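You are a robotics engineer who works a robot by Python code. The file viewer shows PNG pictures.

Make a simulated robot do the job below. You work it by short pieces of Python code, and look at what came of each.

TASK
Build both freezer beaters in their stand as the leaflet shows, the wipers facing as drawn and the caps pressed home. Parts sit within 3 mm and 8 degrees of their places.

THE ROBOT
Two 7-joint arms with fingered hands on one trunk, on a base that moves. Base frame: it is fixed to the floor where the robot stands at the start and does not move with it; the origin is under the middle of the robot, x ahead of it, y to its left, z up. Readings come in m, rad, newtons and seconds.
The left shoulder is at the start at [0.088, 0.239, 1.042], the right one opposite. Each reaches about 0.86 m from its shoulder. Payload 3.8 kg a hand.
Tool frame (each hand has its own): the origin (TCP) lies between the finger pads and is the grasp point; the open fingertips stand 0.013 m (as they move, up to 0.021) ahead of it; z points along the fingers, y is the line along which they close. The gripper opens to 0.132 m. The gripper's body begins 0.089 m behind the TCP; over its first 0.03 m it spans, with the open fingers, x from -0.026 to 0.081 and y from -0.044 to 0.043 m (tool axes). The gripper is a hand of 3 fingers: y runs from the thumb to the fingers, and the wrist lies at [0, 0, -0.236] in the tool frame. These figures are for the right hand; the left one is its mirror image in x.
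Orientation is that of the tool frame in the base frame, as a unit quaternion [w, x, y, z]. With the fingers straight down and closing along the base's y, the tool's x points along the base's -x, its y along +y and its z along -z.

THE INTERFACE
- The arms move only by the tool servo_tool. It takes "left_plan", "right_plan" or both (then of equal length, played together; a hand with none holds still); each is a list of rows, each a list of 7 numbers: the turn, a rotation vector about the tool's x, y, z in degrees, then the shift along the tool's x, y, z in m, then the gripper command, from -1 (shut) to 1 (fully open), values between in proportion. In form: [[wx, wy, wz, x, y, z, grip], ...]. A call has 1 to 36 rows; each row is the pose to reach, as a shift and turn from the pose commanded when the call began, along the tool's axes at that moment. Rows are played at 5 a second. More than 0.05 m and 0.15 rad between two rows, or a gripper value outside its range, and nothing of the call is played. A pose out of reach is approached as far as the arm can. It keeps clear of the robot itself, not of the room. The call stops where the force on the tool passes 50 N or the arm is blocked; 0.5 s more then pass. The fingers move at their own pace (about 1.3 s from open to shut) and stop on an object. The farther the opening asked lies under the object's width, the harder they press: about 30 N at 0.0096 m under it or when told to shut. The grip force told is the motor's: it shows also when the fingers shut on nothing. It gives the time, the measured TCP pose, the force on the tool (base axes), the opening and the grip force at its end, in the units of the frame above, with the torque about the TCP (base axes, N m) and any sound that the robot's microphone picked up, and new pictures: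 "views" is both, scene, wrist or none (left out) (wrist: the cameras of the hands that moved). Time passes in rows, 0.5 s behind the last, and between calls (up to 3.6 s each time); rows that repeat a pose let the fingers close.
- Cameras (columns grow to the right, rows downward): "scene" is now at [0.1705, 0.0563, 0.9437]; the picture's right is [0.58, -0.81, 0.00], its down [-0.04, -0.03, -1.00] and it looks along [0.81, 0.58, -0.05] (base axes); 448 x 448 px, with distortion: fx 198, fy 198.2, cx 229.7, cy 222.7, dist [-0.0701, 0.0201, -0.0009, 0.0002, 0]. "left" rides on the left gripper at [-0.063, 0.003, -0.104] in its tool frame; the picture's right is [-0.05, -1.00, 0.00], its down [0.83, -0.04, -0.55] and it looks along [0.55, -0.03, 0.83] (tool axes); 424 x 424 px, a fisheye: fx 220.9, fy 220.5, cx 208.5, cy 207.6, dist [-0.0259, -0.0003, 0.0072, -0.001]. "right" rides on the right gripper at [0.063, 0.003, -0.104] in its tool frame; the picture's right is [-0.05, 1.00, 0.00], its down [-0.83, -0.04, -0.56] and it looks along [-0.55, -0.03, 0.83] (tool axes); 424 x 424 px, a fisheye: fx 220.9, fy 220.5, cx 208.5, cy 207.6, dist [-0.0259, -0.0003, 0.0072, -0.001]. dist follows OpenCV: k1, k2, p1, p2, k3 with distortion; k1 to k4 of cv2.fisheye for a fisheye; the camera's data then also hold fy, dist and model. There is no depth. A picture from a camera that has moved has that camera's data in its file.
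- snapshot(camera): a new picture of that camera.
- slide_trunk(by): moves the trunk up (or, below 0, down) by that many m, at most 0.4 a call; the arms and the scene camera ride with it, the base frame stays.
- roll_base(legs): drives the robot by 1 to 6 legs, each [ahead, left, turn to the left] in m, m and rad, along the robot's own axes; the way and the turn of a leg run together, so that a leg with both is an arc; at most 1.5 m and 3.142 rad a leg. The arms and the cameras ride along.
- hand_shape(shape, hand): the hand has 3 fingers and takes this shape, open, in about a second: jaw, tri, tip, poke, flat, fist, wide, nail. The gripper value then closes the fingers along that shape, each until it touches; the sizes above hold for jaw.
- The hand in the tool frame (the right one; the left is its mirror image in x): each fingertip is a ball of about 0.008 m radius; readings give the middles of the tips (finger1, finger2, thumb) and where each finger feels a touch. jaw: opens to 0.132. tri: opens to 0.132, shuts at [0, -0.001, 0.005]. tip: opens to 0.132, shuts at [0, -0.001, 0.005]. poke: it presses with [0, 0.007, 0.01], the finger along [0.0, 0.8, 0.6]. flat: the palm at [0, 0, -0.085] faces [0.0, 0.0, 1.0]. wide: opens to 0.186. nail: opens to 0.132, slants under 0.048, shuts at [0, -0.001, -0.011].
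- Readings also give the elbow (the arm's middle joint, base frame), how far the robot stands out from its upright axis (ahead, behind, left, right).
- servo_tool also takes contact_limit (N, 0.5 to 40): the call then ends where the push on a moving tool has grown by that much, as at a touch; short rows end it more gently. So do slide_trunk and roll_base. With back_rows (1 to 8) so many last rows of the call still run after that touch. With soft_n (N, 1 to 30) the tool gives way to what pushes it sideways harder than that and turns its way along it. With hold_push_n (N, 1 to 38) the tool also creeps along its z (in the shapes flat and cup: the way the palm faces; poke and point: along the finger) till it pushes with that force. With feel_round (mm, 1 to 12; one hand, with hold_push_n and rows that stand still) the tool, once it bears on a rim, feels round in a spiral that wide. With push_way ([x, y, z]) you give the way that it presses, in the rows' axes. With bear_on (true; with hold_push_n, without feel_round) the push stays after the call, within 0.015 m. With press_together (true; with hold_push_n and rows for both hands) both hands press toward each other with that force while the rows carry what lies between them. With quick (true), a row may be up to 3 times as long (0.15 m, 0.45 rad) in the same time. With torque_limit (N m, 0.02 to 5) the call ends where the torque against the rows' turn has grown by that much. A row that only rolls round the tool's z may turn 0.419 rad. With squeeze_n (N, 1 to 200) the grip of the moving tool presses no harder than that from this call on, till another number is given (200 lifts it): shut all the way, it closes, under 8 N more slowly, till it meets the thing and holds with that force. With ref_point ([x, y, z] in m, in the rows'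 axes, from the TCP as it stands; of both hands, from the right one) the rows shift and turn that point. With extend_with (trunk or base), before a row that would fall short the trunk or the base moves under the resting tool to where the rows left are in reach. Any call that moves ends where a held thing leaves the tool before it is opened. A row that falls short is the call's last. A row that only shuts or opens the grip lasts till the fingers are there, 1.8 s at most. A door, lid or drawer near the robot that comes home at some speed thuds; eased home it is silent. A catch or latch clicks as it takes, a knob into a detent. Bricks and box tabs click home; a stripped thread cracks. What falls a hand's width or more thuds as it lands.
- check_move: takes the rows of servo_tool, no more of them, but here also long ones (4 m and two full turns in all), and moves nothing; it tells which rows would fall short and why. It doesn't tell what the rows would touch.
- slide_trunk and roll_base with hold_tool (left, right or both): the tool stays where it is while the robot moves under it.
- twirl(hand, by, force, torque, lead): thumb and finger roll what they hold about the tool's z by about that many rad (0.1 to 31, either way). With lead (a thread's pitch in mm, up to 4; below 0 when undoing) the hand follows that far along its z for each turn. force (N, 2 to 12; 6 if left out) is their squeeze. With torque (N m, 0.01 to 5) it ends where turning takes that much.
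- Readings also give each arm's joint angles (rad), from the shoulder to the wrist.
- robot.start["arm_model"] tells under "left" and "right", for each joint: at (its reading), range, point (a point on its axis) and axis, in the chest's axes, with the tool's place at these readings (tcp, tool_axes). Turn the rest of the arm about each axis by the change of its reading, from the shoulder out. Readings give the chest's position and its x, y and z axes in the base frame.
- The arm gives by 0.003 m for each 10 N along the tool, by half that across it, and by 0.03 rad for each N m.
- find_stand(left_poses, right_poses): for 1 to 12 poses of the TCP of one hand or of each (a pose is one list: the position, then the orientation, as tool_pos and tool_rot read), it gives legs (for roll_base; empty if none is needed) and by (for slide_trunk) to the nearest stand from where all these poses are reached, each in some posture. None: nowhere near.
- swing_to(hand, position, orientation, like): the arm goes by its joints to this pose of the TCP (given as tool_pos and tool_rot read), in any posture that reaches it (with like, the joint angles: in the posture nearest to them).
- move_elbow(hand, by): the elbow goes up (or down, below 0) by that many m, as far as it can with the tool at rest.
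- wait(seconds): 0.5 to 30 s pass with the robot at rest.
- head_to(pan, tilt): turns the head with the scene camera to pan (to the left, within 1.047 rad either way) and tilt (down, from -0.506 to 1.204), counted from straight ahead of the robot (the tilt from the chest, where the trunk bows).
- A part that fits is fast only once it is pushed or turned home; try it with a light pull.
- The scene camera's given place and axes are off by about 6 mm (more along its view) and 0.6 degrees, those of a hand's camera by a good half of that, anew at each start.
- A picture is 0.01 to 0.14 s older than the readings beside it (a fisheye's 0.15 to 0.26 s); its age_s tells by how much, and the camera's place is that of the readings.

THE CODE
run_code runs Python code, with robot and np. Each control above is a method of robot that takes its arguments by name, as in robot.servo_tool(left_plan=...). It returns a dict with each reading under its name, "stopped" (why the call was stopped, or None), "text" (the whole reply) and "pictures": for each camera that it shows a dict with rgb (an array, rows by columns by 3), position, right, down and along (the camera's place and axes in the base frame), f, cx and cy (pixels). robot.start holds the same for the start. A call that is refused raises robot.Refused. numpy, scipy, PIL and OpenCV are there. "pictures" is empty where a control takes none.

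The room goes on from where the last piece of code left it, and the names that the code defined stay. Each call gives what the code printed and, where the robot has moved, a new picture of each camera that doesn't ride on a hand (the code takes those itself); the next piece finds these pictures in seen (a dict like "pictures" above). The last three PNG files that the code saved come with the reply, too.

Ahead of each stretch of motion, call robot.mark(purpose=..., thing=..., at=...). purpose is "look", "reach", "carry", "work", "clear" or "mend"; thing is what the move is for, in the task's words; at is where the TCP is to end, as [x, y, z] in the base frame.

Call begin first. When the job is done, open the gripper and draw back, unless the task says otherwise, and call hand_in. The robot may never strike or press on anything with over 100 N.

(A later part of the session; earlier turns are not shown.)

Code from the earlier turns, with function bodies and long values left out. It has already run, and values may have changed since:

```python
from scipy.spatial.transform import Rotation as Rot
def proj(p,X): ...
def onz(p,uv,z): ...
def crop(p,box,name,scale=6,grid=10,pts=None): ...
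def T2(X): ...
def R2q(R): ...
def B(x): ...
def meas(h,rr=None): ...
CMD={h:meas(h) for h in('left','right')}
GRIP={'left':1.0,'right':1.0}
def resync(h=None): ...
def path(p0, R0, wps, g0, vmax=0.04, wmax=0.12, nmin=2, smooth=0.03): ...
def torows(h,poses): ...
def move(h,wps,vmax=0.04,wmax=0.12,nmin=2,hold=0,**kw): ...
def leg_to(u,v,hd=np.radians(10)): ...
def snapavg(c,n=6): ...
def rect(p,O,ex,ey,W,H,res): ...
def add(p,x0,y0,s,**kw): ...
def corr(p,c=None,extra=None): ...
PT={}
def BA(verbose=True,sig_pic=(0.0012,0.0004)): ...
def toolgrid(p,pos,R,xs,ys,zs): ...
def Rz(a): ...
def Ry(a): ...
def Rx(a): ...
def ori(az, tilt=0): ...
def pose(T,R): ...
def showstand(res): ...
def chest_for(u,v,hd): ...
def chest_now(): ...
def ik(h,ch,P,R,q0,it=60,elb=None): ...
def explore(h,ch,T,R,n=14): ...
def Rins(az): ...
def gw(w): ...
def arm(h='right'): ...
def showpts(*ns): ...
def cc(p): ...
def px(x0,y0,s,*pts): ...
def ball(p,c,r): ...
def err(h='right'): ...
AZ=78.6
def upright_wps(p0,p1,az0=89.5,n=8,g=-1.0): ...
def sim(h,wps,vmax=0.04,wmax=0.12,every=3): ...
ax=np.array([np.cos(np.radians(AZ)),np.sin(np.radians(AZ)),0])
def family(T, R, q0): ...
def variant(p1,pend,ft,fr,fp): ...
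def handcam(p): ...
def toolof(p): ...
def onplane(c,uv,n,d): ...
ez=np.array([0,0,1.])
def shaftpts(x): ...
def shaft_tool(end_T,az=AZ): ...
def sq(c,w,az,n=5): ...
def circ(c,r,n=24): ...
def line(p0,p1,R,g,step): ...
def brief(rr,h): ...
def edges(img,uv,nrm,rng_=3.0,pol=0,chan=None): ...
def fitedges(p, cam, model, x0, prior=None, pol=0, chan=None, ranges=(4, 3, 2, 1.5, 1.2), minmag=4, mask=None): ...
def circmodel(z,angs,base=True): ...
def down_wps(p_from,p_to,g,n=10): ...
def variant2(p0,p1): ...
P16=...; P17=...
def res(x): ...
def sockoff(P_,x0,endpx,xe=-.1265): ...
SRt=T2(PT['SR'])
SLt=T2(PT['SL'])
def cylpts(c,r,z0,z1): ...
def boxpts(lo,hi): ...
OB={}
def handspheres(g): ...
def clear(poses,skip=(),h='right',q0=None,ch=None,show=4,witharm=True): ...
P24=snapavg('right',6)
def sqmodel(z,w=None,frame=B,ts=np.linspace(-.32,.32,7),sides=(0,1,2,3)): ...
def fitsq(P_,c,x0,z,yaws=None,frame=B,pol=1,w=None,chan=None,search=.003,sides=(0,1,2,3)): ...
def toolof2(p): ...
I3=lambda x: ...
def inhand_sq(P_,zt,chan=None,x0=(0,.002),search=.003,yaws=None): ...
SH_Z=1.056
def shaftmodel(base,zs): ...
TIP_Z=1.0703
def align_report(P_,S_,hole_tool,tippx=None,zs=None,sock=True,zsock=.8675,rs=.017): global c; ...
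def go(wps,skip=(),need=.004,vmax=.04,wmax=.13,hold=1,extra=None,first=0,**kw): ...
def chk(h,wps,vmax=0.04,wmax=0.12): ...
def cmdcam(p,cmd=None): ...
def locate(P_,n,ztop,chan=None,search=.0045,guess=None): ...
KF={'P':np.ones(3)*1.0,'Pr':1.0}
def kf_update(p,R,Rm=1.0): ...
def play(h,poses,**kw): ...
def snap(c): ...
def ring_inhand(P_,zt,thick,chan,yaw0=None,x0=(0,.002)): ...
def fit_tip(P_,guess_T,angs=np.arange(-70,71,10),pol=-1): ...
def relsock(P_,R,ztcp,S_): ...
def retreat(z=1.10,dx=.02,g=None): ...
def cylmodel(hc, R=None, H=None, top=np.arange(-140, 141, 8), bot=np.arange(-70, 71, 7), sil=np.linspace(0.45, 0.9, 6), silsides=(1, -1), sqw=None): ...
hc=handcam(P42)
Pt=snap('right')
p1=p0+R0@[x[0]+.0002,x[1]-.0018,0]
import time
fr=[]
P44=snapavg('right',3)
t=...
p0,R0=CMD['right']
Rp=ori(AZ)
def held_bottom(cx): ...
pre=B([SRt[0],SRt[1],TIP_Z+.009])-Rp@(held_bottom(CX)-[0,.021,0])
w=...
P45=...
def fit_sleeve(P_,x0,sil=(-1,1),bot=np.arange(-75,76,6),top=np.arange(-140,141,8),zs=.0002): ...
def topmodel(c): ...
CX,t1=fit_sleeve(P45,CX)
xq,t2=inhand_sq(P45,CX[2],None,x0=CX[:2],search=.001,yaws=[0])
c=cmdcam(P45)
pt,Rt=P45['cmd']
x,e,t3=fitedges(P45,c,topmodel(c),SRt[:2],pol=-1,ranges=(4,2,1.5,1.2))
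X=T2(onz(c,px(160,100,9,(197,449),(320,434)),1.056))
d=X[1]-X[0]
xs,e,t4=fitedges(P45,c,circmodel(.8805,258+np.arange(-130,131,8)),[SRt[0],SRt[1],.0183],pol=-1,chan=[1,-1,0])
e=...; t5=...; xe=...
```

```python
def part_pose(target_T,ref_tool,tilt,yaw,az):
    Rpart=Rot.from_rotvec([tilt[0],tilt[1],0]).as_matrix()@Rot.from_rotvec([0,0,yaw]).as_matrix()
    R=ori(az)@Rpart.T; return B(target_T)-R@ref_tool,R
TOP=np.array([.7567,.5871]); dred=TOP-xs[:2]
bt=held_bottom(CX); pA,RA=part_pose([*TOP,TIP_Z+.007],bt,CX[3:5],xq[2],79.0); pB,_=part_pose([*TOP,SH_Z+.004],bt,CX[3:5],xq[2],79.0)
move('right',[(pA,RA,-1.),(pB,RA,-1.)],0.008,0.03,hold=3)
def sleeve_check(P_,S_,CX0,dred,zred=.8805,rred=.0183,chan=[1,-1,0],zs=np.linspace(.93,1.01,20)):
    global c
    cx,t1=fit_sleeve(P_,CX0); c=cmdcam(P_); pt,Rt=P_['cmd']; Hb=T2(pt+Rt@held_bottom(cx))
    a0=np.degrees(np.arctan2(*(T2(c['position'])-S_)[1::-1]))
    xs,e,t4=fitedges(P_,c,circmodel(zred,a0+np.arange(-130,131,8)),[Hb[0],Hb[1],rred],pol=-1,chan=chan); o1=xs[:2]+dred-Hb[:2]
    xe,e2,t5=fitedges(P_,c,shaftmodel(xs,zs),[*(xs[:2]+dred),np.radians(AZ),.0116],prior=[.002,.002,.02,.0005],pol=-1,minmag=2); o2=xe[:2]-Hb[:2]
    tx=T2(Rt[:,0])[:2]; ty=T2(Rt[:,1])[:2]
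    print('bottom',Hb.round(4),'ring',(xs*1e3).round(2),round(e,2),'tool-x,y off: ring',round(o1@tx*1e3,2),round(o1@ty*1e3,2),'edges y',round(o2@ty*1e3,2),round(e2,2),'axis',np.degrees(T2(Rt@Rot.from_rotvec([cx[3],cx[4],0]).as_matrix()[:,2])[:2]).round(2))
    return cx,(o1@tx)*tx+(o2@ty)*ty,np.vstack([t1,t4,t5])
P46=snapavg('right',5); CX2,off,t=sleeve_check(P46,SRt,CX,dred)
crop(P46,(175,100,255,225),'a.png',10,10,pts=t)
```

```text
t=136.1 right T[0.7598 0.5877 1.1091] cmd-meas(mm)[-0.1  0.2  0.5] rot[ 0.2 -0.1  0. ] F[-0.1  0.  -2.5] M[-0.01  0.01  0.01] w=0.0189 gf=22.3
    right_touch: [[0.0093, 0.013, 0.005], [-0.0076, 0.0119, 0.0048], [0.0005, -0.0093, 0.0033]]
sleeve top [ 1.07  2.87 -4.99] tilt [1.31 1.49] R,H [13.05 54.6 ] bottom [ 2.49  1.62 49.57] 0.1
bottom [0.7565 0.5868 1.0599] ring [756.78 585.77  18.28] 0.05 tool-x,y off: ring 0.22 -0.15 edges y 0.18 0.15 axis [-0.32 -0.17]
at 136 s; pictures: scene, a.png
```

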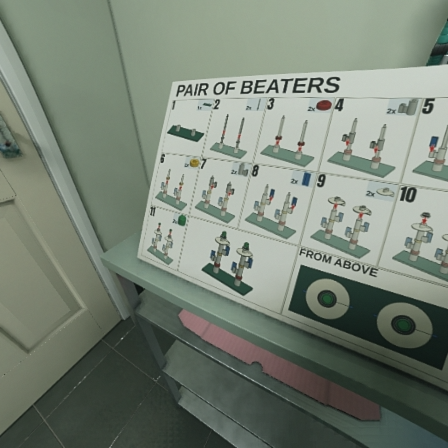

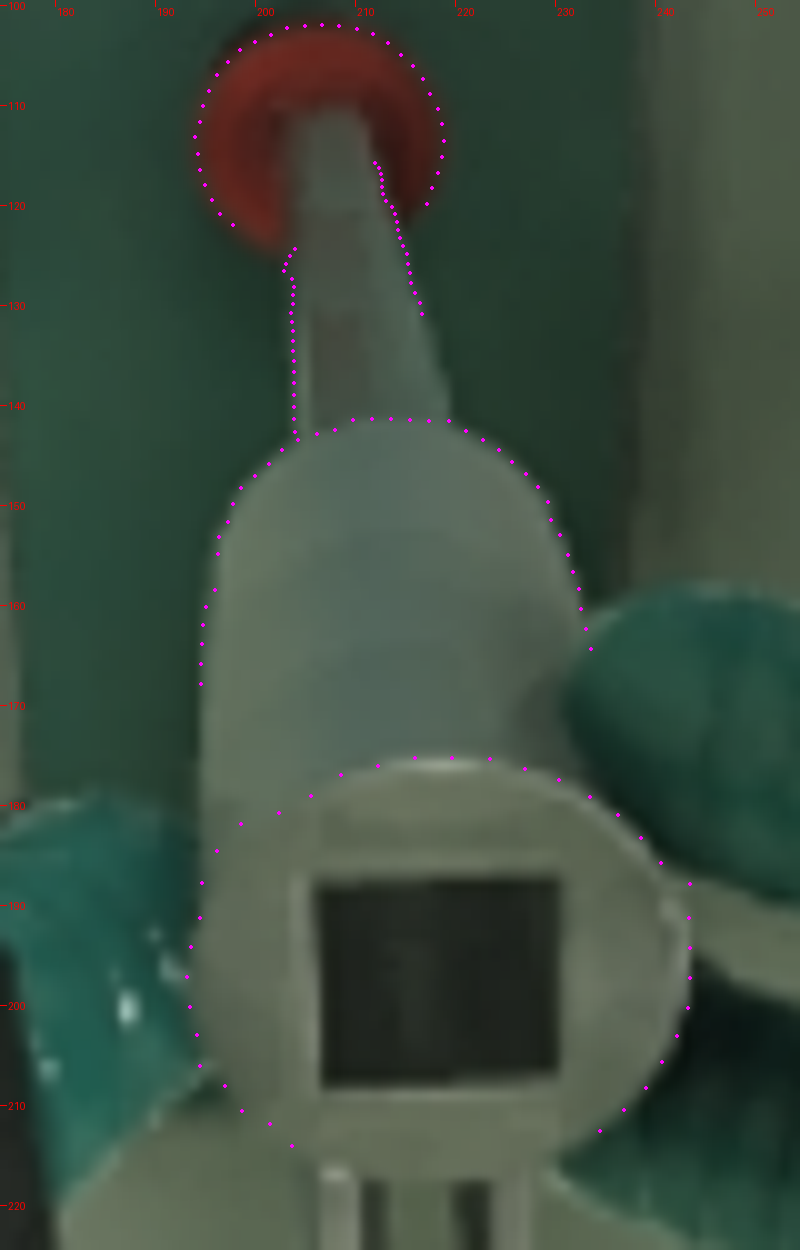

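```python
def thread_down(off,zend,lim=4,fine=.009):
    p0,R0=CMD['right']; p1=p0+B([off[0],off[1],-.0015]); p2=p1+[0,0,-fine]; p3=p1.copy(); p3[2]=zend
    rows=[(p1,R0,-1.)]+line(p1,p2,R0,-1.,.002)+(line(p2,p3,R0,-1.,.005) if p3[2]<p2[2] else [])
    return play('right',rows,contact_limit=lim)
rr=thread_down(off*.7,.992)
P47=snap('right'); crop(P47,(130,90,300,380),'a.png',4)
```

```text
t=142.1 right T[0.7594 0.5867 0.9923] cmd-meas(mm)[ 0.1  0.8 -0.3] rot[ 0.2 -0.1 -0. ] F[ 0.2  0.3 -2.2] M[-0.03 -0.   -0.04] w=0.0185 gf=22.2
    right_touch: [[0.009, 0.0125, 0.0053], [-0.0079, 0.0114, 0.0044], [0.0005, -0.0099, 0.0032]]
at 142 s; pictures: scene, a.png
```

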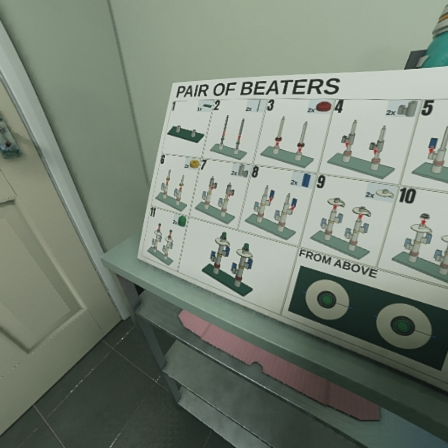

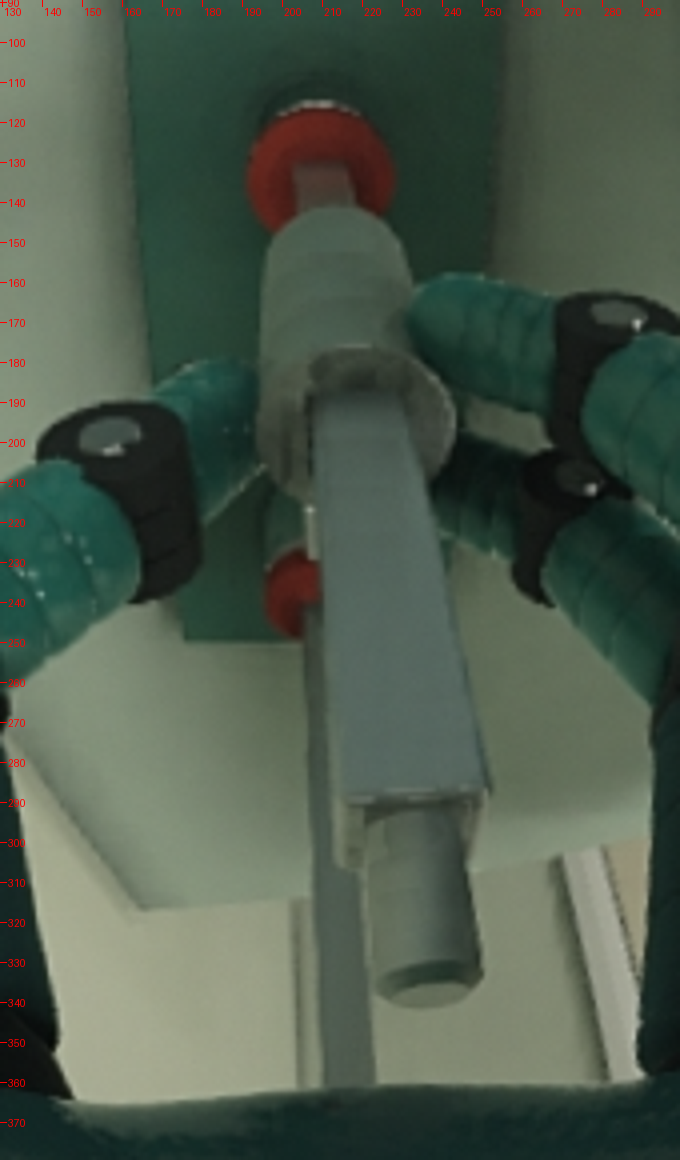

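```python
p0,R0=CMD['right']; g=gw(.040)
robot.mark(purpose="clear",thing="lower carrier on the right shaft",at=list(p0+[0,0,.06]))
play('right',[(p0,R0,g),(p0,R0,g),(p0,R0,g)])
P48=snapavg('right',3); crop(P48,(160,100,270,215),'a.png',8)
def add_stack(name,S_,z0,z1,r=.013,arm_az=None,wiper=False):
    P=[OB[name],cylpts(S_,r,z0,z1)]
    if arm_az is not None:
        d=Rz(arm_az)@[1,0,0]; P+=[cylpts(S_+d*.034,.009,z0,z0+.032),cylpts(S_+d*.02,.004,z0,z0+.024)]
    OB[name]=np.vstack(P)
add_stack('SR',SRt,.8865,.9415,arm_az=AZ)
c=cmdcam(P48)
for z in(.938,.9415,.945):
    x,e,t=fitedges(P48,c,circmodel(z,258+np.r_[np.arange(-120,-20,6),np.arange(20,121,6)]),[.7567,.5865,.013],pol=-1); print(z,(x*1e3).round(2),round(e,2))
C2t=T2(PT['C2']); Rq=ori(45.5); hv=B([C2t[0],C2t[1],.905])-Rq@[0,.002,0]
robot.mark(purpose="reach",thing="second lower carrier",at=list(hv-[0,0,.03]))
w=[(p0+R0@[.03,0,-.02],R0,g),(p0+R0@[.09,0,-.02],R0,g),(hv+[0,0,.035],Rq,g),(hv+[0,0,.008],Rq,g),(hv,Rq,g)]
if go(w,extra=[(hv-[0,0,.03],Rq,g)],need=.002,hold=3):
    P49=snapavg('right',4); hc=handcam(P49)
    x,t=fit_sleeve(P49,[0,.002,.0245,0,0,.013,.0546],zs=.004,bot=np.arange(-60,61,6)); xq,t2=inhand_sq(P49,x[2],None,x0=x[:2],search=.001,yaws=[0])
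    crop(P49,(140,100,290,230),'b.png',7,pts=np.vstack([t,t2]))
```

```text
t=143.7 right T[0.7595 0.5866 0.9926] cmd-meas(mm)[-0.2  0.8 -0.6] rot[ 0.2 -0.1  0. ] F[-0.   0.3  0.5] M[ 0.02  0.03 -0.01] w=0.0404 gf=0.1
0.938 [755.77 587.49  13.45] 0.07
0.9415 [755.7  586.1   13.15] 0.07
0.945 [755.63 584.7   12.85] 0.07
clearance [('C2', 8, 11), ('SR', 8, 0), ('A2', 21, 11), ('A1', 38, 11)] of 12 qend [ 0.71  2.23 -1.52  2.03  1.96 -0.64 -1.79] elbow [0.47 0.2  1.34] margin 0.21 ikfail []
check: 12 every row is in reach
t=146.8 right T[0.6407 0.2786 0.9044] cmd-meas(mm)[1.7 2.2 0.6] rot[-0.1 -0.  -0.3] F[-0.2  0.5 -0.6] M[ 0.01 -0.01 -0.02] w=0.0404 gf=0.1
q [0.805, 2.313, -1.538, 2.049, 1.998, -0.724, -1.84] elbow [0.448 0.195 1.355] chest [0.107 0.573 1.181]
sleeve top [-1.64  3.49 24.48] tilt [0.39 0.14] R,H [12.98 54.6 ] bottom [-1.51  3.12 79.08] 0.1
in hand [-1.65  3.51 12.75] 0.3 0.08
at 147 s; pictures: scene, a.png, b.png
```

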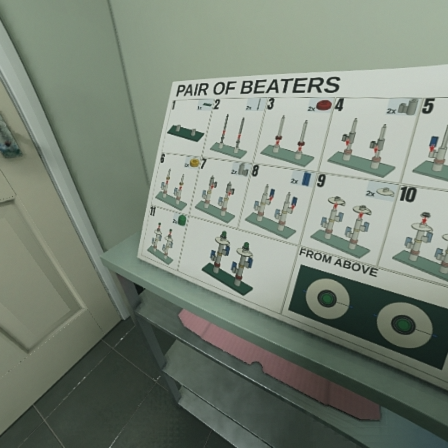

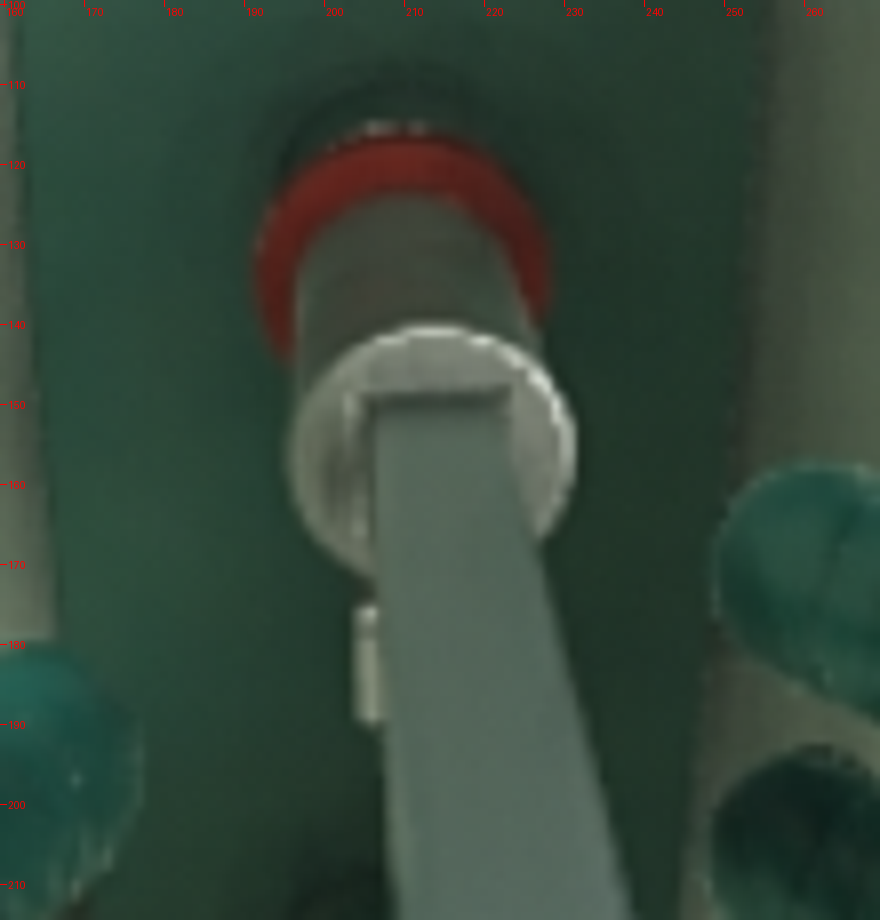

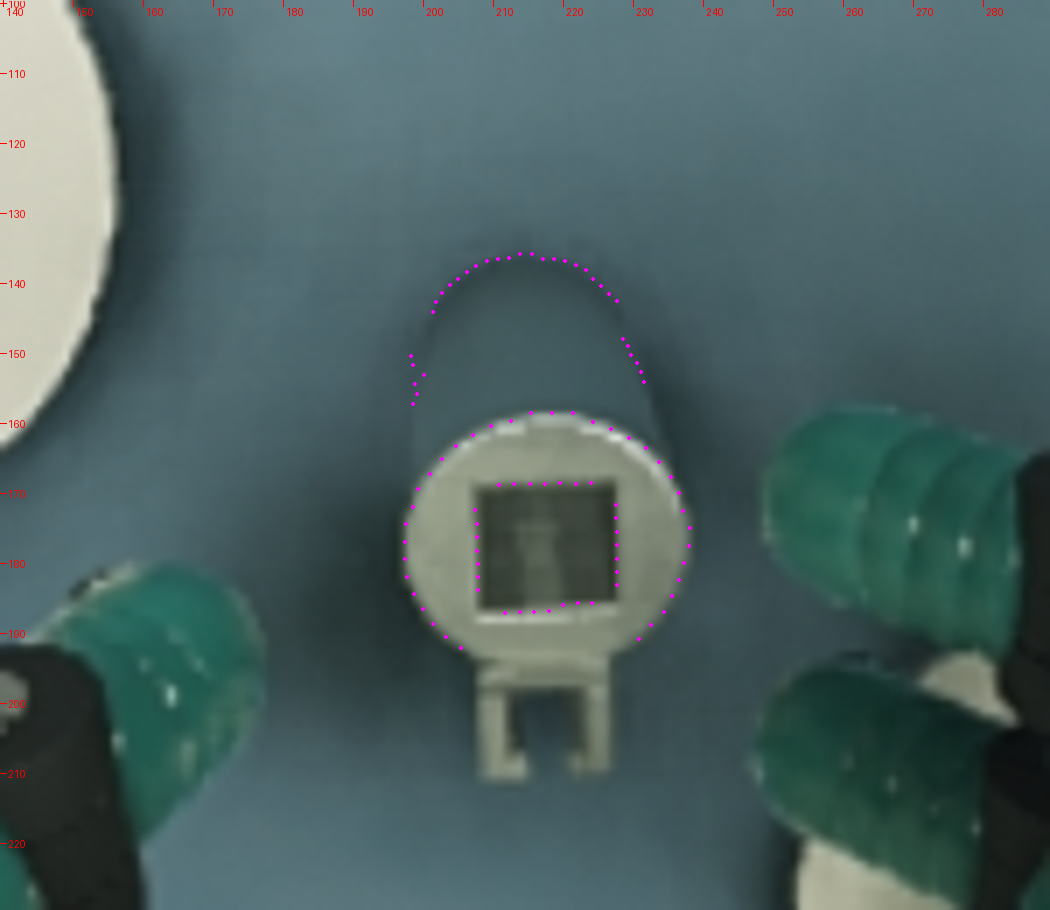

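```python
HELD=[]
_hs0=handspheres
def handspheres(g): 
    H_=_hs0(g); return np.vstack([H_,HELD]) if len(HELD) else H_
CARR=[[0,.002,z,.013] for z in(.008,.022,.037)]+[[-.034,.002,z,.01] for z in(.027,.041)]
def grab_sleeve(x):
    p0,R0=CMD['right']; p1=p0+R0@[x[0],x[1]-.0022,0]; p2=p1-[0,0,x[2]+.005]; g=GRIP['right']
    play('right',[((p0+p1)/2*.8+p2*.2,R0,g),(p1*.55+p2*.45,R0,g),(p1*.2+p2*.8,R0,g),(p2,R0,g),(p2,R0,g),(p2,R0,-1.)],squeeze_n=22)
    P_=snapavg('right',3); cx,t=fit_sleeve(P_,[0,.0022,-.005,0,0,.013,.0546],sil=(-1,),bot=np.arange(-70,55,7),zs=.001); return P_,cx,t
P50,CX,t=grab_sleeve(x)
crop(P50,(160,120,280,240),'a.png',6,pts=t)
if abs(CX[0])<.0018:
    OB.pop('C2'); HELD=CARR; p0,R0=CMD['right']; Rp=ori(AZ)
    pre=B([SLt[0]+.001,SLt[1]+.002,TIP_Z+.009])-Rp@(held_bottom(CX)-[0,.021,0])
    robot.mark(purpose="carry",thing="lower carrier onto the left shaft",at=list(B([SLt[0],SLt[1],.993])))
    w=[(p0+[0,0,.045],R0,-1.),(B([.665,.42,1.08]),ori(58),-1.),(B([.70,.58,1.14]),ori(72),-1.),(pre+B([-.015,-.03,.005]),Rp,-1.),(pre,Rp,-1.)]
    if go(w,hold=3,first=1):
        P51=snapavg('right',5); crop(P51,(160,100,270,230),'b.png',9,10)
```

```text
t=149.7 right T[0.6427 0.282  0.8747] cmd-meas(mm)[-0.4  0.5  0.8] rot[-0.1 -0.  -0.2] F[-0.6 -0.2  0.1] M[0.03 0.04 0.02] w=0.0196 gf=15.7
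    right_touch: [[0.0086, 0.0121, 0.0047], [-0.0075, 0.011, 0.0047], [0.0011, -0.0114, 0.003]]
sleeve top [ 1.06  2.15 -5.35] tilt [0.49 0.24] R,H [13.   54.61] bottom [ 1.29  1.69 49.26] 0.1
clearance [('SL', 10, 15), ('SR', 37, 9), ('A1', 45, 0), ('A2', 49, 0)] of 16 qend [ 1.63  1.03 -0.9   1.    1.47 -1.97 -1.83] elbow [0.62 0.5  1.25] margin 0.0 ikfail []
check: 17 every row is in reach
t=153.9 right T[0.7675 0.7264 1.1279] cmd-meas(mm)[-1.6  1.7  0.7] rot[0.  0.  0.1] F[-0.  -0.7 -1.3] M[0.   0.01 0.01] w=0.0186 gf=22.3
    right_touch: [[0.0089, 0.0121, 0.0048], [-0.0076, 0.0107, 0.0049], [0.0012, -0.0112, 0.003]]
q [1.721, 1.073, -1.131, 0.998, 1.628, -1.876, -1.834] elbow [0.612 0.488 1.272] chest [0.106 0.572 1.181]
at 154 s; pictures: scene, a.png, b.png
```

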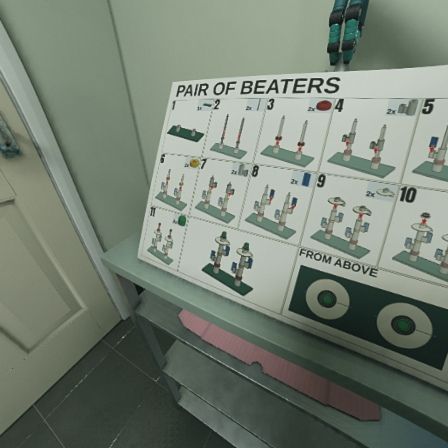

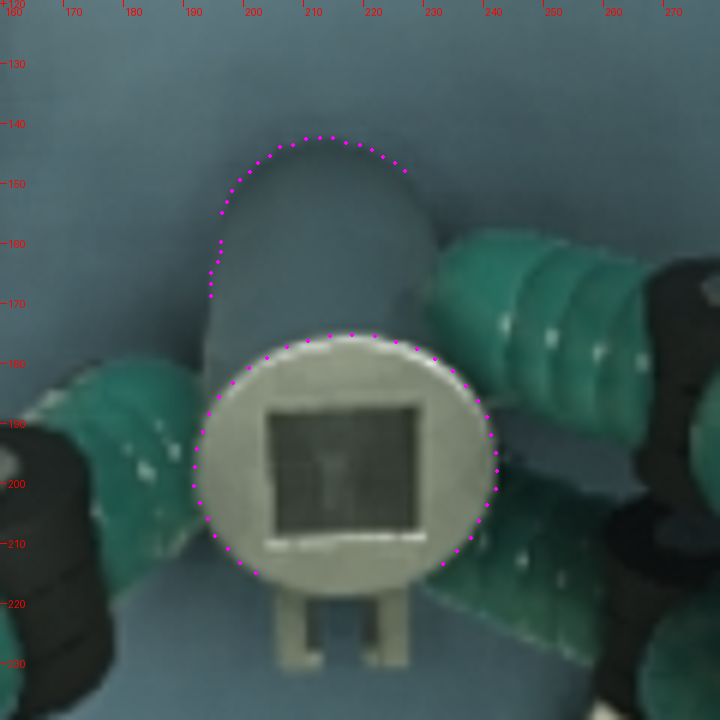

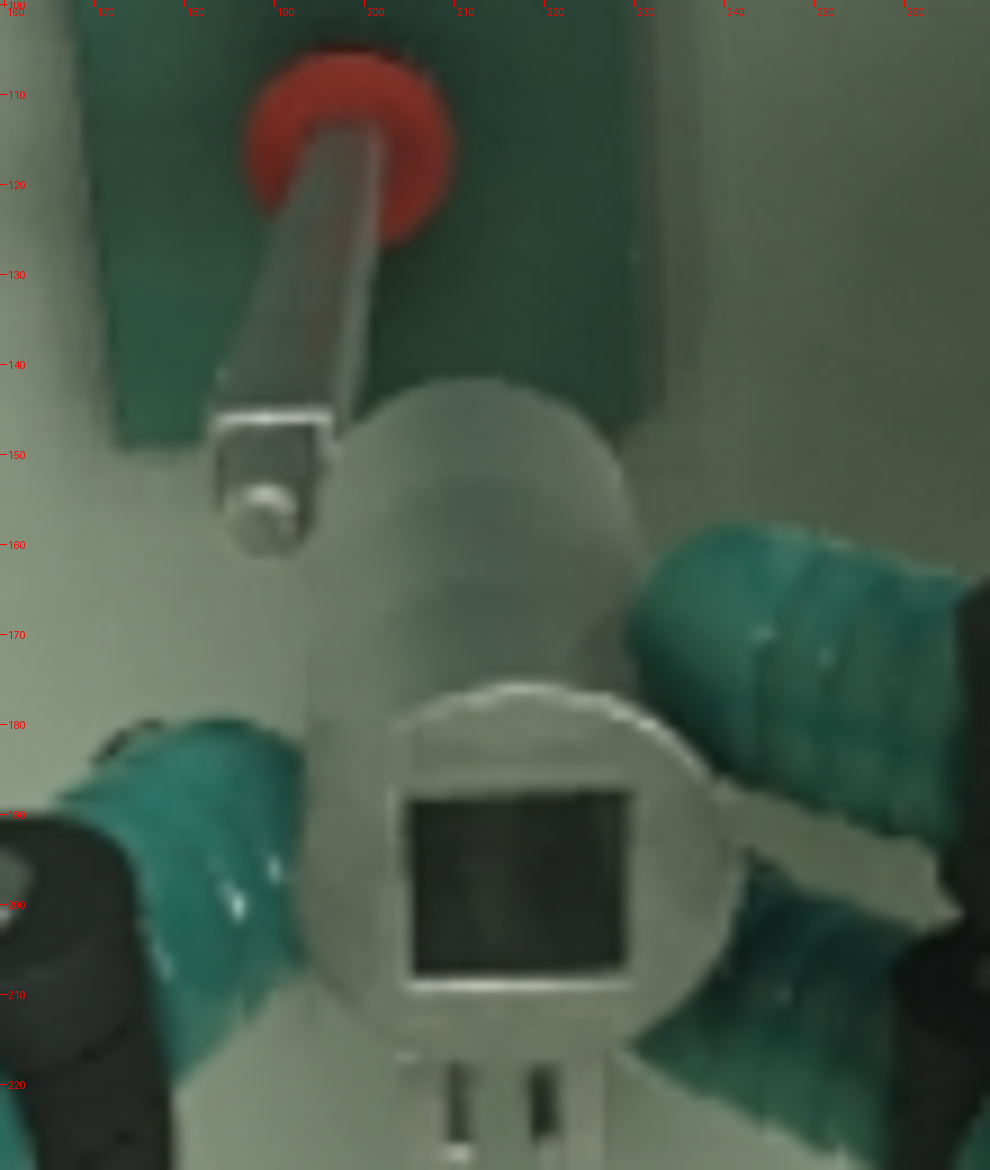

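```python
CX,t1=fit_sleeve(P51,CX); xq,t2=inhand_sq(P51,CX[2],None,x0=CX[:2],search=.001,yaws=[0])
c=cmdcam(P51); pt,Rt=P51['cmd']
Xt=T2(onz(c,px(160,100,9,(267,521))[0],1.0708)); print('tiptop',Xt.round(4))
x,e,t3=fitedges(P51,c,topmodel(c),Xt[:2],pol=0,ranges=(2,1.5,1.2),minmag=1.5); print('tip',x*1e3,e)
X=T2(onz(c,px(160,100,9,(209,414),(333,411)),1.056)); d=X[1]-X[0]; print('edge',np.linalg.norm(d),np.degrees(np.arctan2(d[1],d[0])),(X.mean(0)+.006*ax).round(4))
xs,e,t4=fitedges(P51,c,circmodel(.8805,258+np.arange(-130,131,8)),[SLt[0],SLt[1]+.002,.0183],pol=-1,chan=[1,-1,0]); print('red',xs*1e3,e)
crop(P51,(170,100,250,225),'a.png',10,10,pts=np.vstack([t1,t2,t3,t4]))
print('bottom',T2(pt+Rt@held_bottom(CX)).round(4))
```

```text
sleeve top [ 1.21  2.16 -5.33] tilt [1.77 1.35] R,H [12.96 54.6 ] bottom [ 2.5   0.48 49.23] 0.09
in hand [ 1.13  2.15 12.36] 0.8 0.13
tiptop [0.7825 0.7232 1.0708]
tip [782.44099923 723.5524987 ] 0.06707397971182039
edge 0.01136415988913908 165.99364522761616 [0.783  0.7239 1.056 ]
red [782.86140551 723.19103534  18.24376436] 0.05351984399940712
bottom [0.7652 0.7253 1.0791]
at 154 s; pictures: a.png
```

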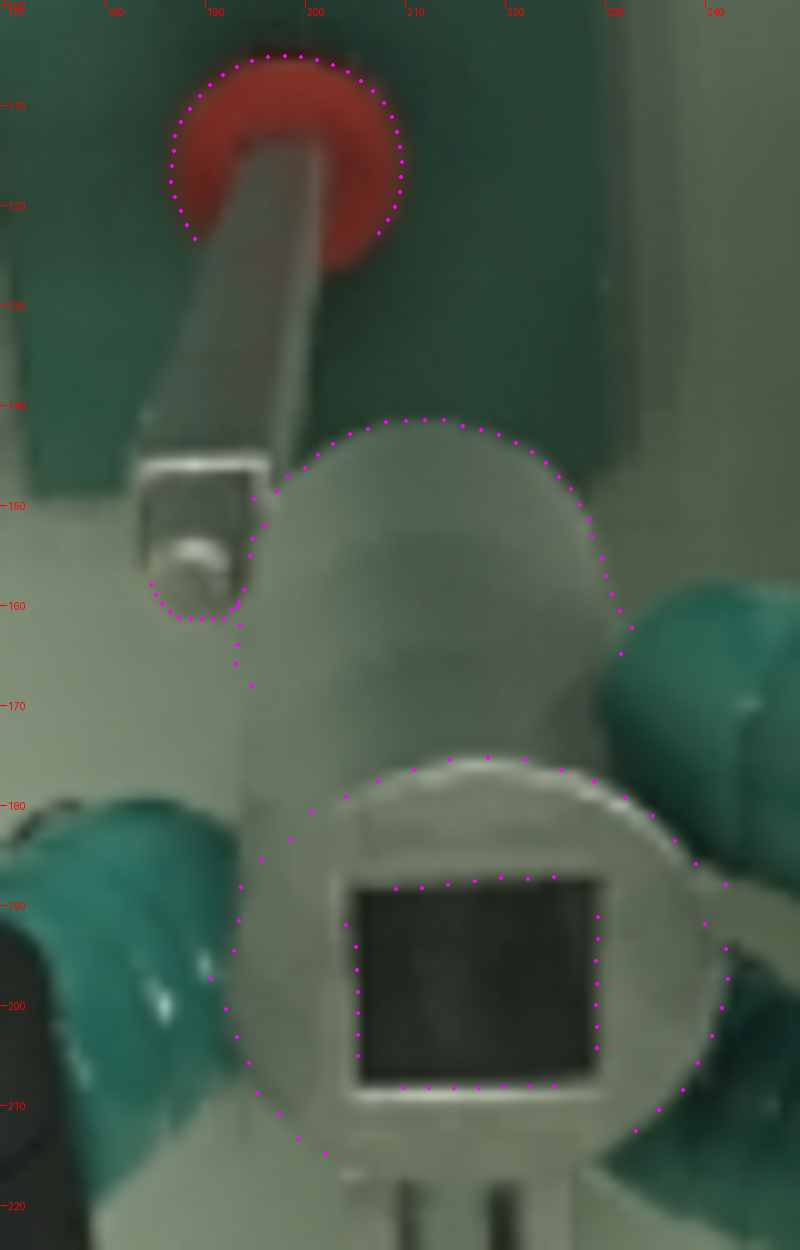

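```python
TOP=np.array([.7826,.7237]); dred=TOP-xs[:2]
bt=held_bottom(CX); pA,RA=part_pose([*TOP,TIP_Z+.007],bt,CX[3:5],xq[2],78.4); pB,_=part_pose([*TOP,SH_Z+.004],bt,CX[3:5],xq[2],78.4)
move('right',[(pA,RA,-1.),(pB,RA,-1.)],0.008,0.03,hold=3)
P52=snapavg('right',5); CX2,off,t=sleeve_check(P52,SLt,CX,dred)
crop(P52,(175,100,255,225),'a.png',8,10,pts=t)
if np.linalg.norm(off)<.0015:
    rr=thread_down(off*.8,.992)
    P53=snap('right'); crop(P53,(130,90,300,380),'b.png',3)
```

```text
t=156.0 right T[0.786  0.7255 1.1097] cmd-meas(mm)[-1.2 -0.9 -0.5] rot[ 0.1 -0.   0.3] F[-0.2 -0.3 -2.3] M[-0.03  0.02  0.  ] w=0.0186 gf=21.7
    right_touch: [[0.0092, 0.0117, 0.0046], [-0.0074, 0.0111, 0.0047], [0.0007, -0.0115, 0.0027]]
sleeve top [ 1.2   2.18 -5.32] tilt [1.79 1.38] R,H [12.97 54.6 ] bottom [ 2.52  0.47 49.24] 0.09
bottom [0.783  0.7237 1.06  ] ring [783.39 722.61  18.24] 0.08 tool-x,y off: ring 0.6 -0.24 edges y -1.54 0.12 axis [ 0.02 -0.04]
at 156 s; pictures: scene, a.png
```

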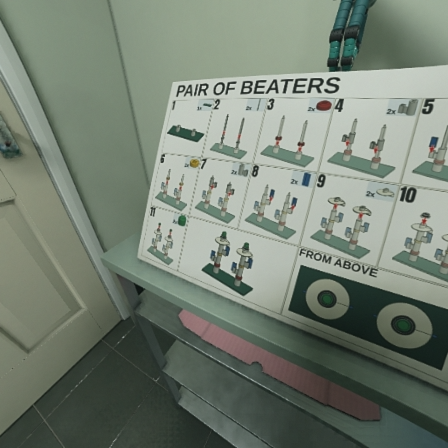

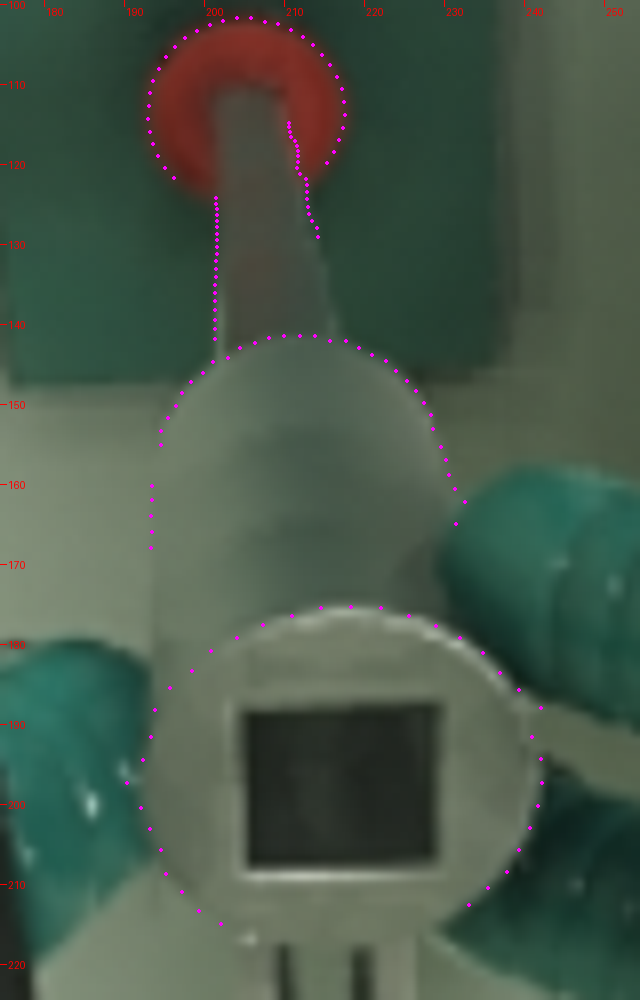

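```python
def edge_y(P_,cx,rows=np.arange(130,141,1.)):
    # sideways place of the shaft (tool y, at the foot's height) from its two outlines
    hc=handcam(P_); pt,Rt=P_['cmd']; down=Rt.T@[0,0,-1.]; bt=held_bottom(cx); out=[]
    for r_ in rows:
        # point of the plumb line through the foot that shows in this row
        s=np.linspace(0,.15,300); L=bt+s[:,None]*down; uv=proj(hc,L); k=np.abs(uv[:,1]-r_).argmin(); u0=uv[k,0]
        sc=(proj(hc,L[k]+[0,.001,0])-uv[k])[0]
        d,m=edges(P_['rgb'],np.array([[u0-6*sc,r_],[u0+6*sc,r_]]),np.array([[-1.,0],[1,0]]),3.5,-1)
        out.append(((d[1]-d[0])/2/sc,(12*sc+d[0]+d[1])/sc,m.min(),s[k]))
    out=np.array(out); print('edge y',out[:,0].round(1),'w',out[:,1].round(1),'depth',out[[0,-1],3].round(3)); return np.median(out[:,0])*1e-3
P46['cmd']=P46['cmd']; print(edge_y(P46,np.array([.00107,.00287,-.005,np.radians(1.31),np.radians(1.49),.013,.0546]))); print(edge_y(P52,CX2))
```

```text
edge y [1.1 0.8 0.9 1.2 1.1 1.  0.9 1.  1.1 1.  0.9] w [13.8 13.9 13.6 14.3 14.3 14.1 13.9 14.2 14.6 14.5 14.3] depth [0.083 0.045]
0.0010220660855598375
edge y [ 0.1 -0.  -0.1  0.2  0.  -0.1 -0.2 -0.3 -0.  -0.1 -0.2] w [13.7 13.6 13.7 14.3 14.2 14.  13.8 13.8 14.4 14.3 14.2] depth [0.083 0.046]
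-7.839568369507932e-05
at 156 s; pictures: none, as the robot has not moved
```

```python
pt,Rt=CMD['right']; off=T2(Rt@[.0005,-.0003,0])[:2]
rr=thread_down(off,.992)
P53=snap('right'); crop(P53,(130,90,300,380),'b.png',3)
```

```text
t=162.1 right T[0.7864 0.725  0.994 ] cmd-meas(mm)[-1.  -0.8 -2. ] rot[ 0.1 -0.   0.2] F[ 0.6  0.1 -2.6] M[0.   0.01 0.01] w=0.0187 gf=21.8
    right_touch: [[0.0081, 0.0122, 0.0052], [-0.0078, 0.0111, 0.004], [0.001, -0.0112, 0.0036]]
at 162 s; pictures: scene, b.png
```

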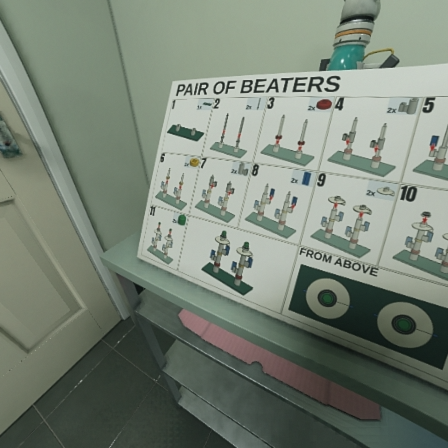

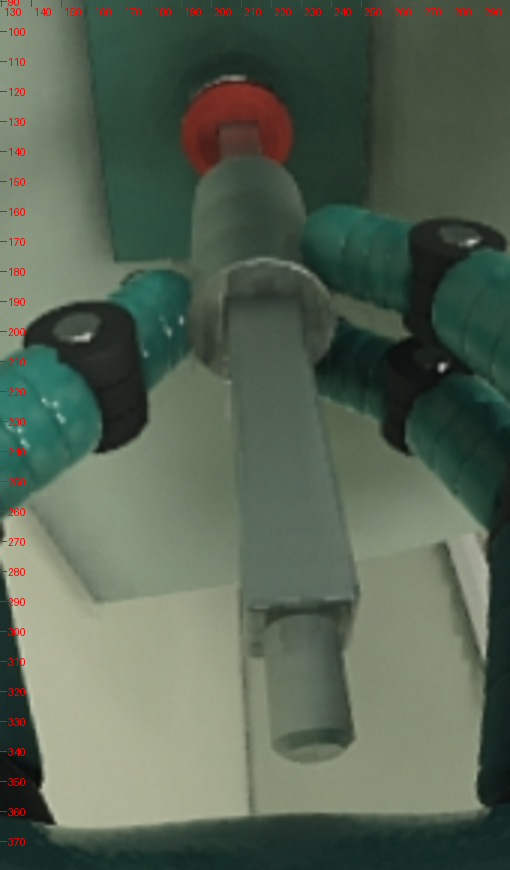

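```python
p0,R0=CMD['right']; g=gw(.040); HELD=[]
robot.mark(purpose="clear",thing="lower carrier on the left shaft",at=list(p0+[0,0,.1]))
play('right',[(p0,R0,g),(p0,R0,g),(p0,R0,g)])
P54=snapavg('right',3); add_stack('SL',SLt,.8865,.9415,arm_az=AZ)
c=cmdcam(P54)
for z in(.9415,):
    x,e,t=fitedges(P54,c,circmodel(z,258+np.r_[np.arange(-120,-20,6),np.arange(20,121,6)]),[.783,.7237,.013],pol=-1); print(z,(x*1e3).round(2),round(e,2))
crop(P54,(160,100,270,215),'a.png',5)
c=cc(P24)
W2c=T2(onz(c,px(135,90,8,(119,231),(313,208),(313,176),(425,171),(431,277),(321,286),(320,263),(122,270)),.8757)); print((W2c*1e3).round(1)[:,:2].tolist())
W1c=T2(onz(c,px(135,90,8,(921,193),(1118,192),(1119,159),(1223,162),(1221,266),(1118,263),(1118,235),(921,233)),.8757)); print((W1c*1e3).round(1)[:,:2].tolist())
for z in(.836,.84): print('rack slots',z,(T2(onz(c,px(135,90,8,(198,130),(470,105),(473,208),(838,93),(1098,97),(838,193)),z))*1e3).round(1)[:,:2].tolist())
hc=handcam(P49); print('slot',(onplane(hc,px(140,100,7,(478,668),(611,660),(611,773),(480,780),(508,690),(585,686),(586,751),(508,755),(529,770),(570,768)),ez,.0245+.023)*1e3).round(1)[:,:2].tolist())
crop(P49,(195,185,240,218),'b.png',22,5)
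pt,Rt=toolof(P16); c9=corr(P17)
crop(P17,(350,25,448,150),'c.png',9,10,pts=proj(c9,[pt+Rt@np.array([x_,0,z_]) for x_ in(-.05,-.04,-.03,0,.03,.06,.08) for z_ in(-.085,-.1,-.12,-.14,-.16)]))
```

```text
t=163.7 right T[0.7864 0.7248 0.9942] cmd-meas(mm)[-0.8 -0.5 -2. ] rot[ 0.  -0.   0.2] F[ 0.4 -0.3 -0.1] M[ 0.    0.   -0.01] w=0.0391 gf=0.1
0.9415 [783.58 722.7   13.08] 0.14
[[490.6, 336.7], [490.5, 350.1], [488.3, 350.3], [488.7, 357.7], [496.1, 357.5], [496.1, 350.1], [494.4, 350.2], [493.4, 336.5]]
[[491.5, 390.3], [491.1, 404.0], [488.8, 404.0], [488.6, 411.6], [496.1, 411.8], [496.2, 404.2], [494.2, 404.1], [494.3, 390.3]]
rack slots 0.836 [[488.2, 334.0], [488.4, 358.2], [497.9, 357.8], [488.6, 390.1], [488.5, 413.7], [497.8, 390.0]]
rack slots 0.84 [[487.8, 334.9], [488.0, 358.5], [497.2, 358.1], [488.2, 389.6], [488.1, 412.5], [497.2, 389.4]]
slot [[-27.4, -4.1], [-27.1, 10.9], [-42.5, 10.8], [-42.6, -4.6], [-30.5, -0.8], [-30.4, 7.9], [-39.2, 7.9], [-39.3, -1.2], [-41.5, 1.2], [-41.5, 6.0]]
at 164 s; pictures: scene, a.png, b.png, c.png
```

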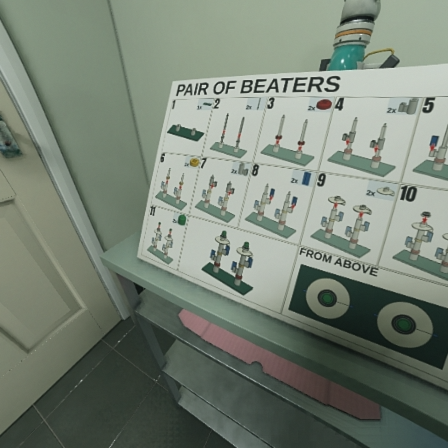

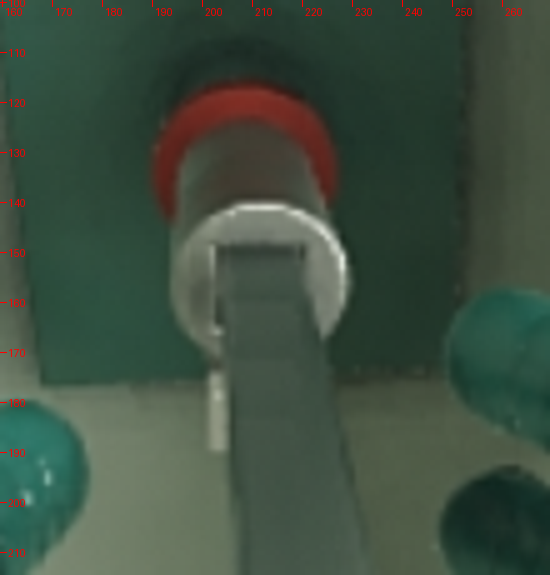

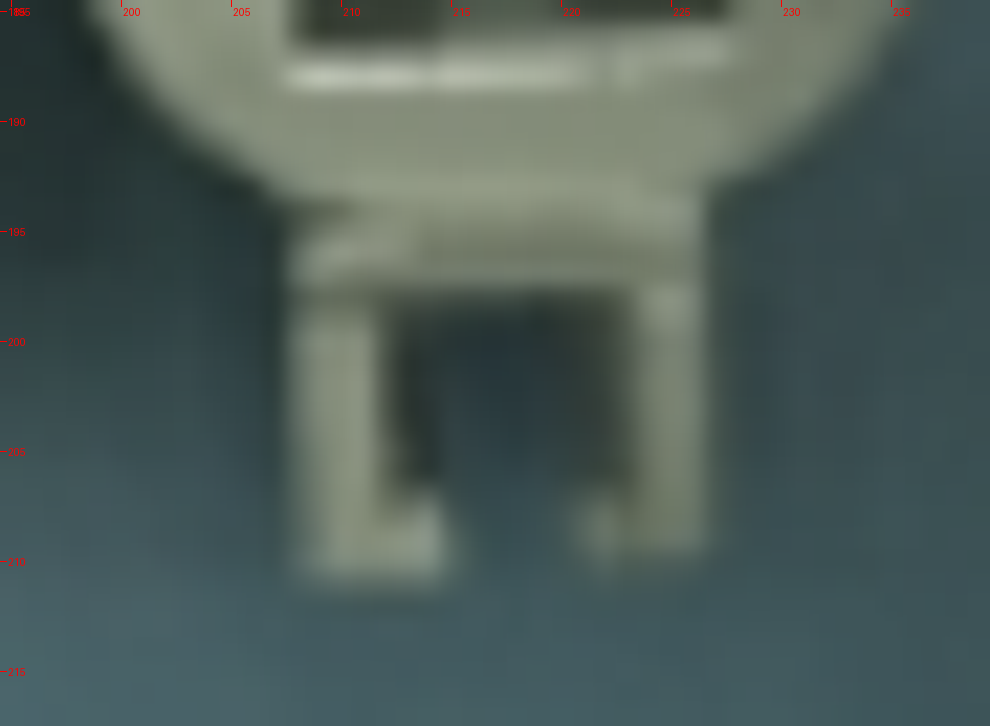

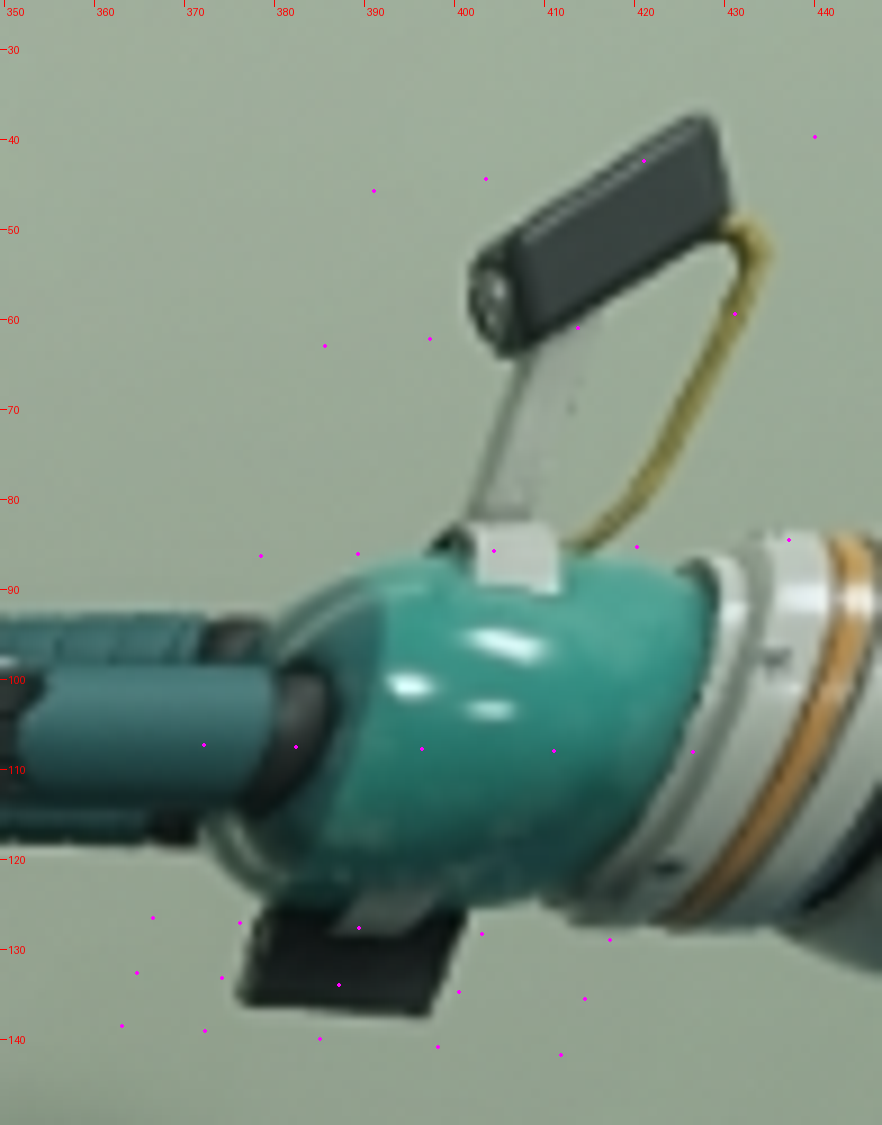

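```python
ch3=chest_for(.118,.73,30)
for n,T,R in [('W1',[.492,.401,.87],ori(90,10)),('W1up',[.492,.401,.93],ori(90,10)),('W4',[.492,.237,.87],ori(90,10)),('SLw',[.792,.761,.935],ori(AZ-180,10)),('SLw hi',[.792,.761,.985],ori(AZ-180,10)),('SLtop',[.786,.725,1.13],ori(AZ-180)),('C3',[.749,.19,.875],ori(-105)),('C1',[.523,.031,.875],ori(-165)),('K2',[.635,.093,.84],ori(0))]:
    o=[a for a in explore('right',ch3,T,R,8) if a[1][5]<0]
    print(n,len(o),*((round(o[0][0],2),o[0][1].round(2),'elbow',o[0][2][3].round(2),'d',np.linalg.norm(o[0][2][5]-o[0][2][1]).round(3)) if o else ()))
p0,R0=CMD['right']; g=gw(.030)
robot.mark(purpose="reach",thing="first lower wiper",at=list(B([.492,.401,.87])))
w=[(p0+R0@[.01,0,-.05],R0,gw(.04)),(p0+R0@[.03,0,-.105],R0,gw(.04)),(B([.70,.55,1.11]),ori(88,3),g),(B([.60,.33,1.02]),ori(105,10),g)]
if go(w,hold=0):
    last=robot.roll_base(legs=[leg_to(0.118,0.73,np.radians(40))]); print(last['stopped'],T2(last['robot x, y, heading']).round(3)); resync(); KF['P'][:]=1; KF['Pr']=1; arm()
    P55=snap('right'); print(T2(CMD['right'][0])); crop(P55,(0,0,424,424),'a.png',2,20,pts=proj(corr(P55),[PT[n] for n in ['W1','W2','W3','W4','K1','A1']]))
```

```text
W1 6 0.19 [ 1.34  2.35 -2.    2.32  1.7  -0.71 -2.58] elbow [0.31 0.24 1.31] d 0.302
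W1up 7 0.07 [ 1.36  2.5  -1.81  2.36  1.85 -0.92 -2.65] elbow [0.27 0.24 1.32] d 0.292
W4 5 0.25 [ 0.84  2.32 -1.92  1.87  2.61 -0.62  2.6 ] elbow [0.33 0.27 1.35] d 0.417
SLw 7 0.52 [ 1.74  0.76 -1.81  0.76  1.94 -1.48  1.02] elbow [0.58 0.61 1.22] d 0.598
SLw hi 6 0.34 [ 1.71  0.79 -1.51  0.76  1.72 -1.67  1.03] elbow [0.58 0.6  1.23] d 0.598
SLtop 6 0.27 [ 1.94  1.05 -1.55  0.93  1.89 -1.73  1.02] elbow [0.57 0.53 1.31] d 0.58
C3 7 0.66 [ 0.78  1.64 -1.3   0.71  2.21 -1.23 -0.05] elbow [0.48 0.3  1.19] d 0.602
C1 1 0.0 [ 2.16  2.41 -2.57  0.92  1.91 -1.23  0.67] elbow [0.31 0.22 1.2 ] d 0.582
K2 7 0.57 [-0.35  1.68 -0.35  0.84  2.29 -1.09 -2.07] elbow [0.41 0.24 1.2 ] d 0.591
clearance [('SL', 8, 2), ('SR', 23, 5), ('leaflet', 61, 8), ('wall', 115, 0)] of 15 qend [ 1.39  2.57 -1.57  2.16  2.09 -1.24 -2.83] elbow [0.36 0.14 1.32] margin 0.0 ikfail []
check: 15 every row is in reach
t=167.3 right T[0.6013 0.3292 1.0175] cmd-meas(mm)[-1.3  0.8  2.5] rot[ 0.1  0.2 -0.3] F[-0.2 -0.3  0. ] M[0.01 0.01 0.02] w=0.0295 gf=0.0
q [1.311, 2.559, -1.546, 2.168, 2.11, -1.185, -2.854] elbow [0.362 0.148 1.337] chest [0.107 0.572 1.182]
None [0.121 0.736 0.696]
q [1.311, 2.559, -1.545, 2.168, 2.108, -1.185, -2.852] elbow [0.245 0.251 1.339] chest [0.107 0.728 1.182]
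[0.52200618 0.36506195 1.01719872]
at 169 s; pictures: scene, a.png
```

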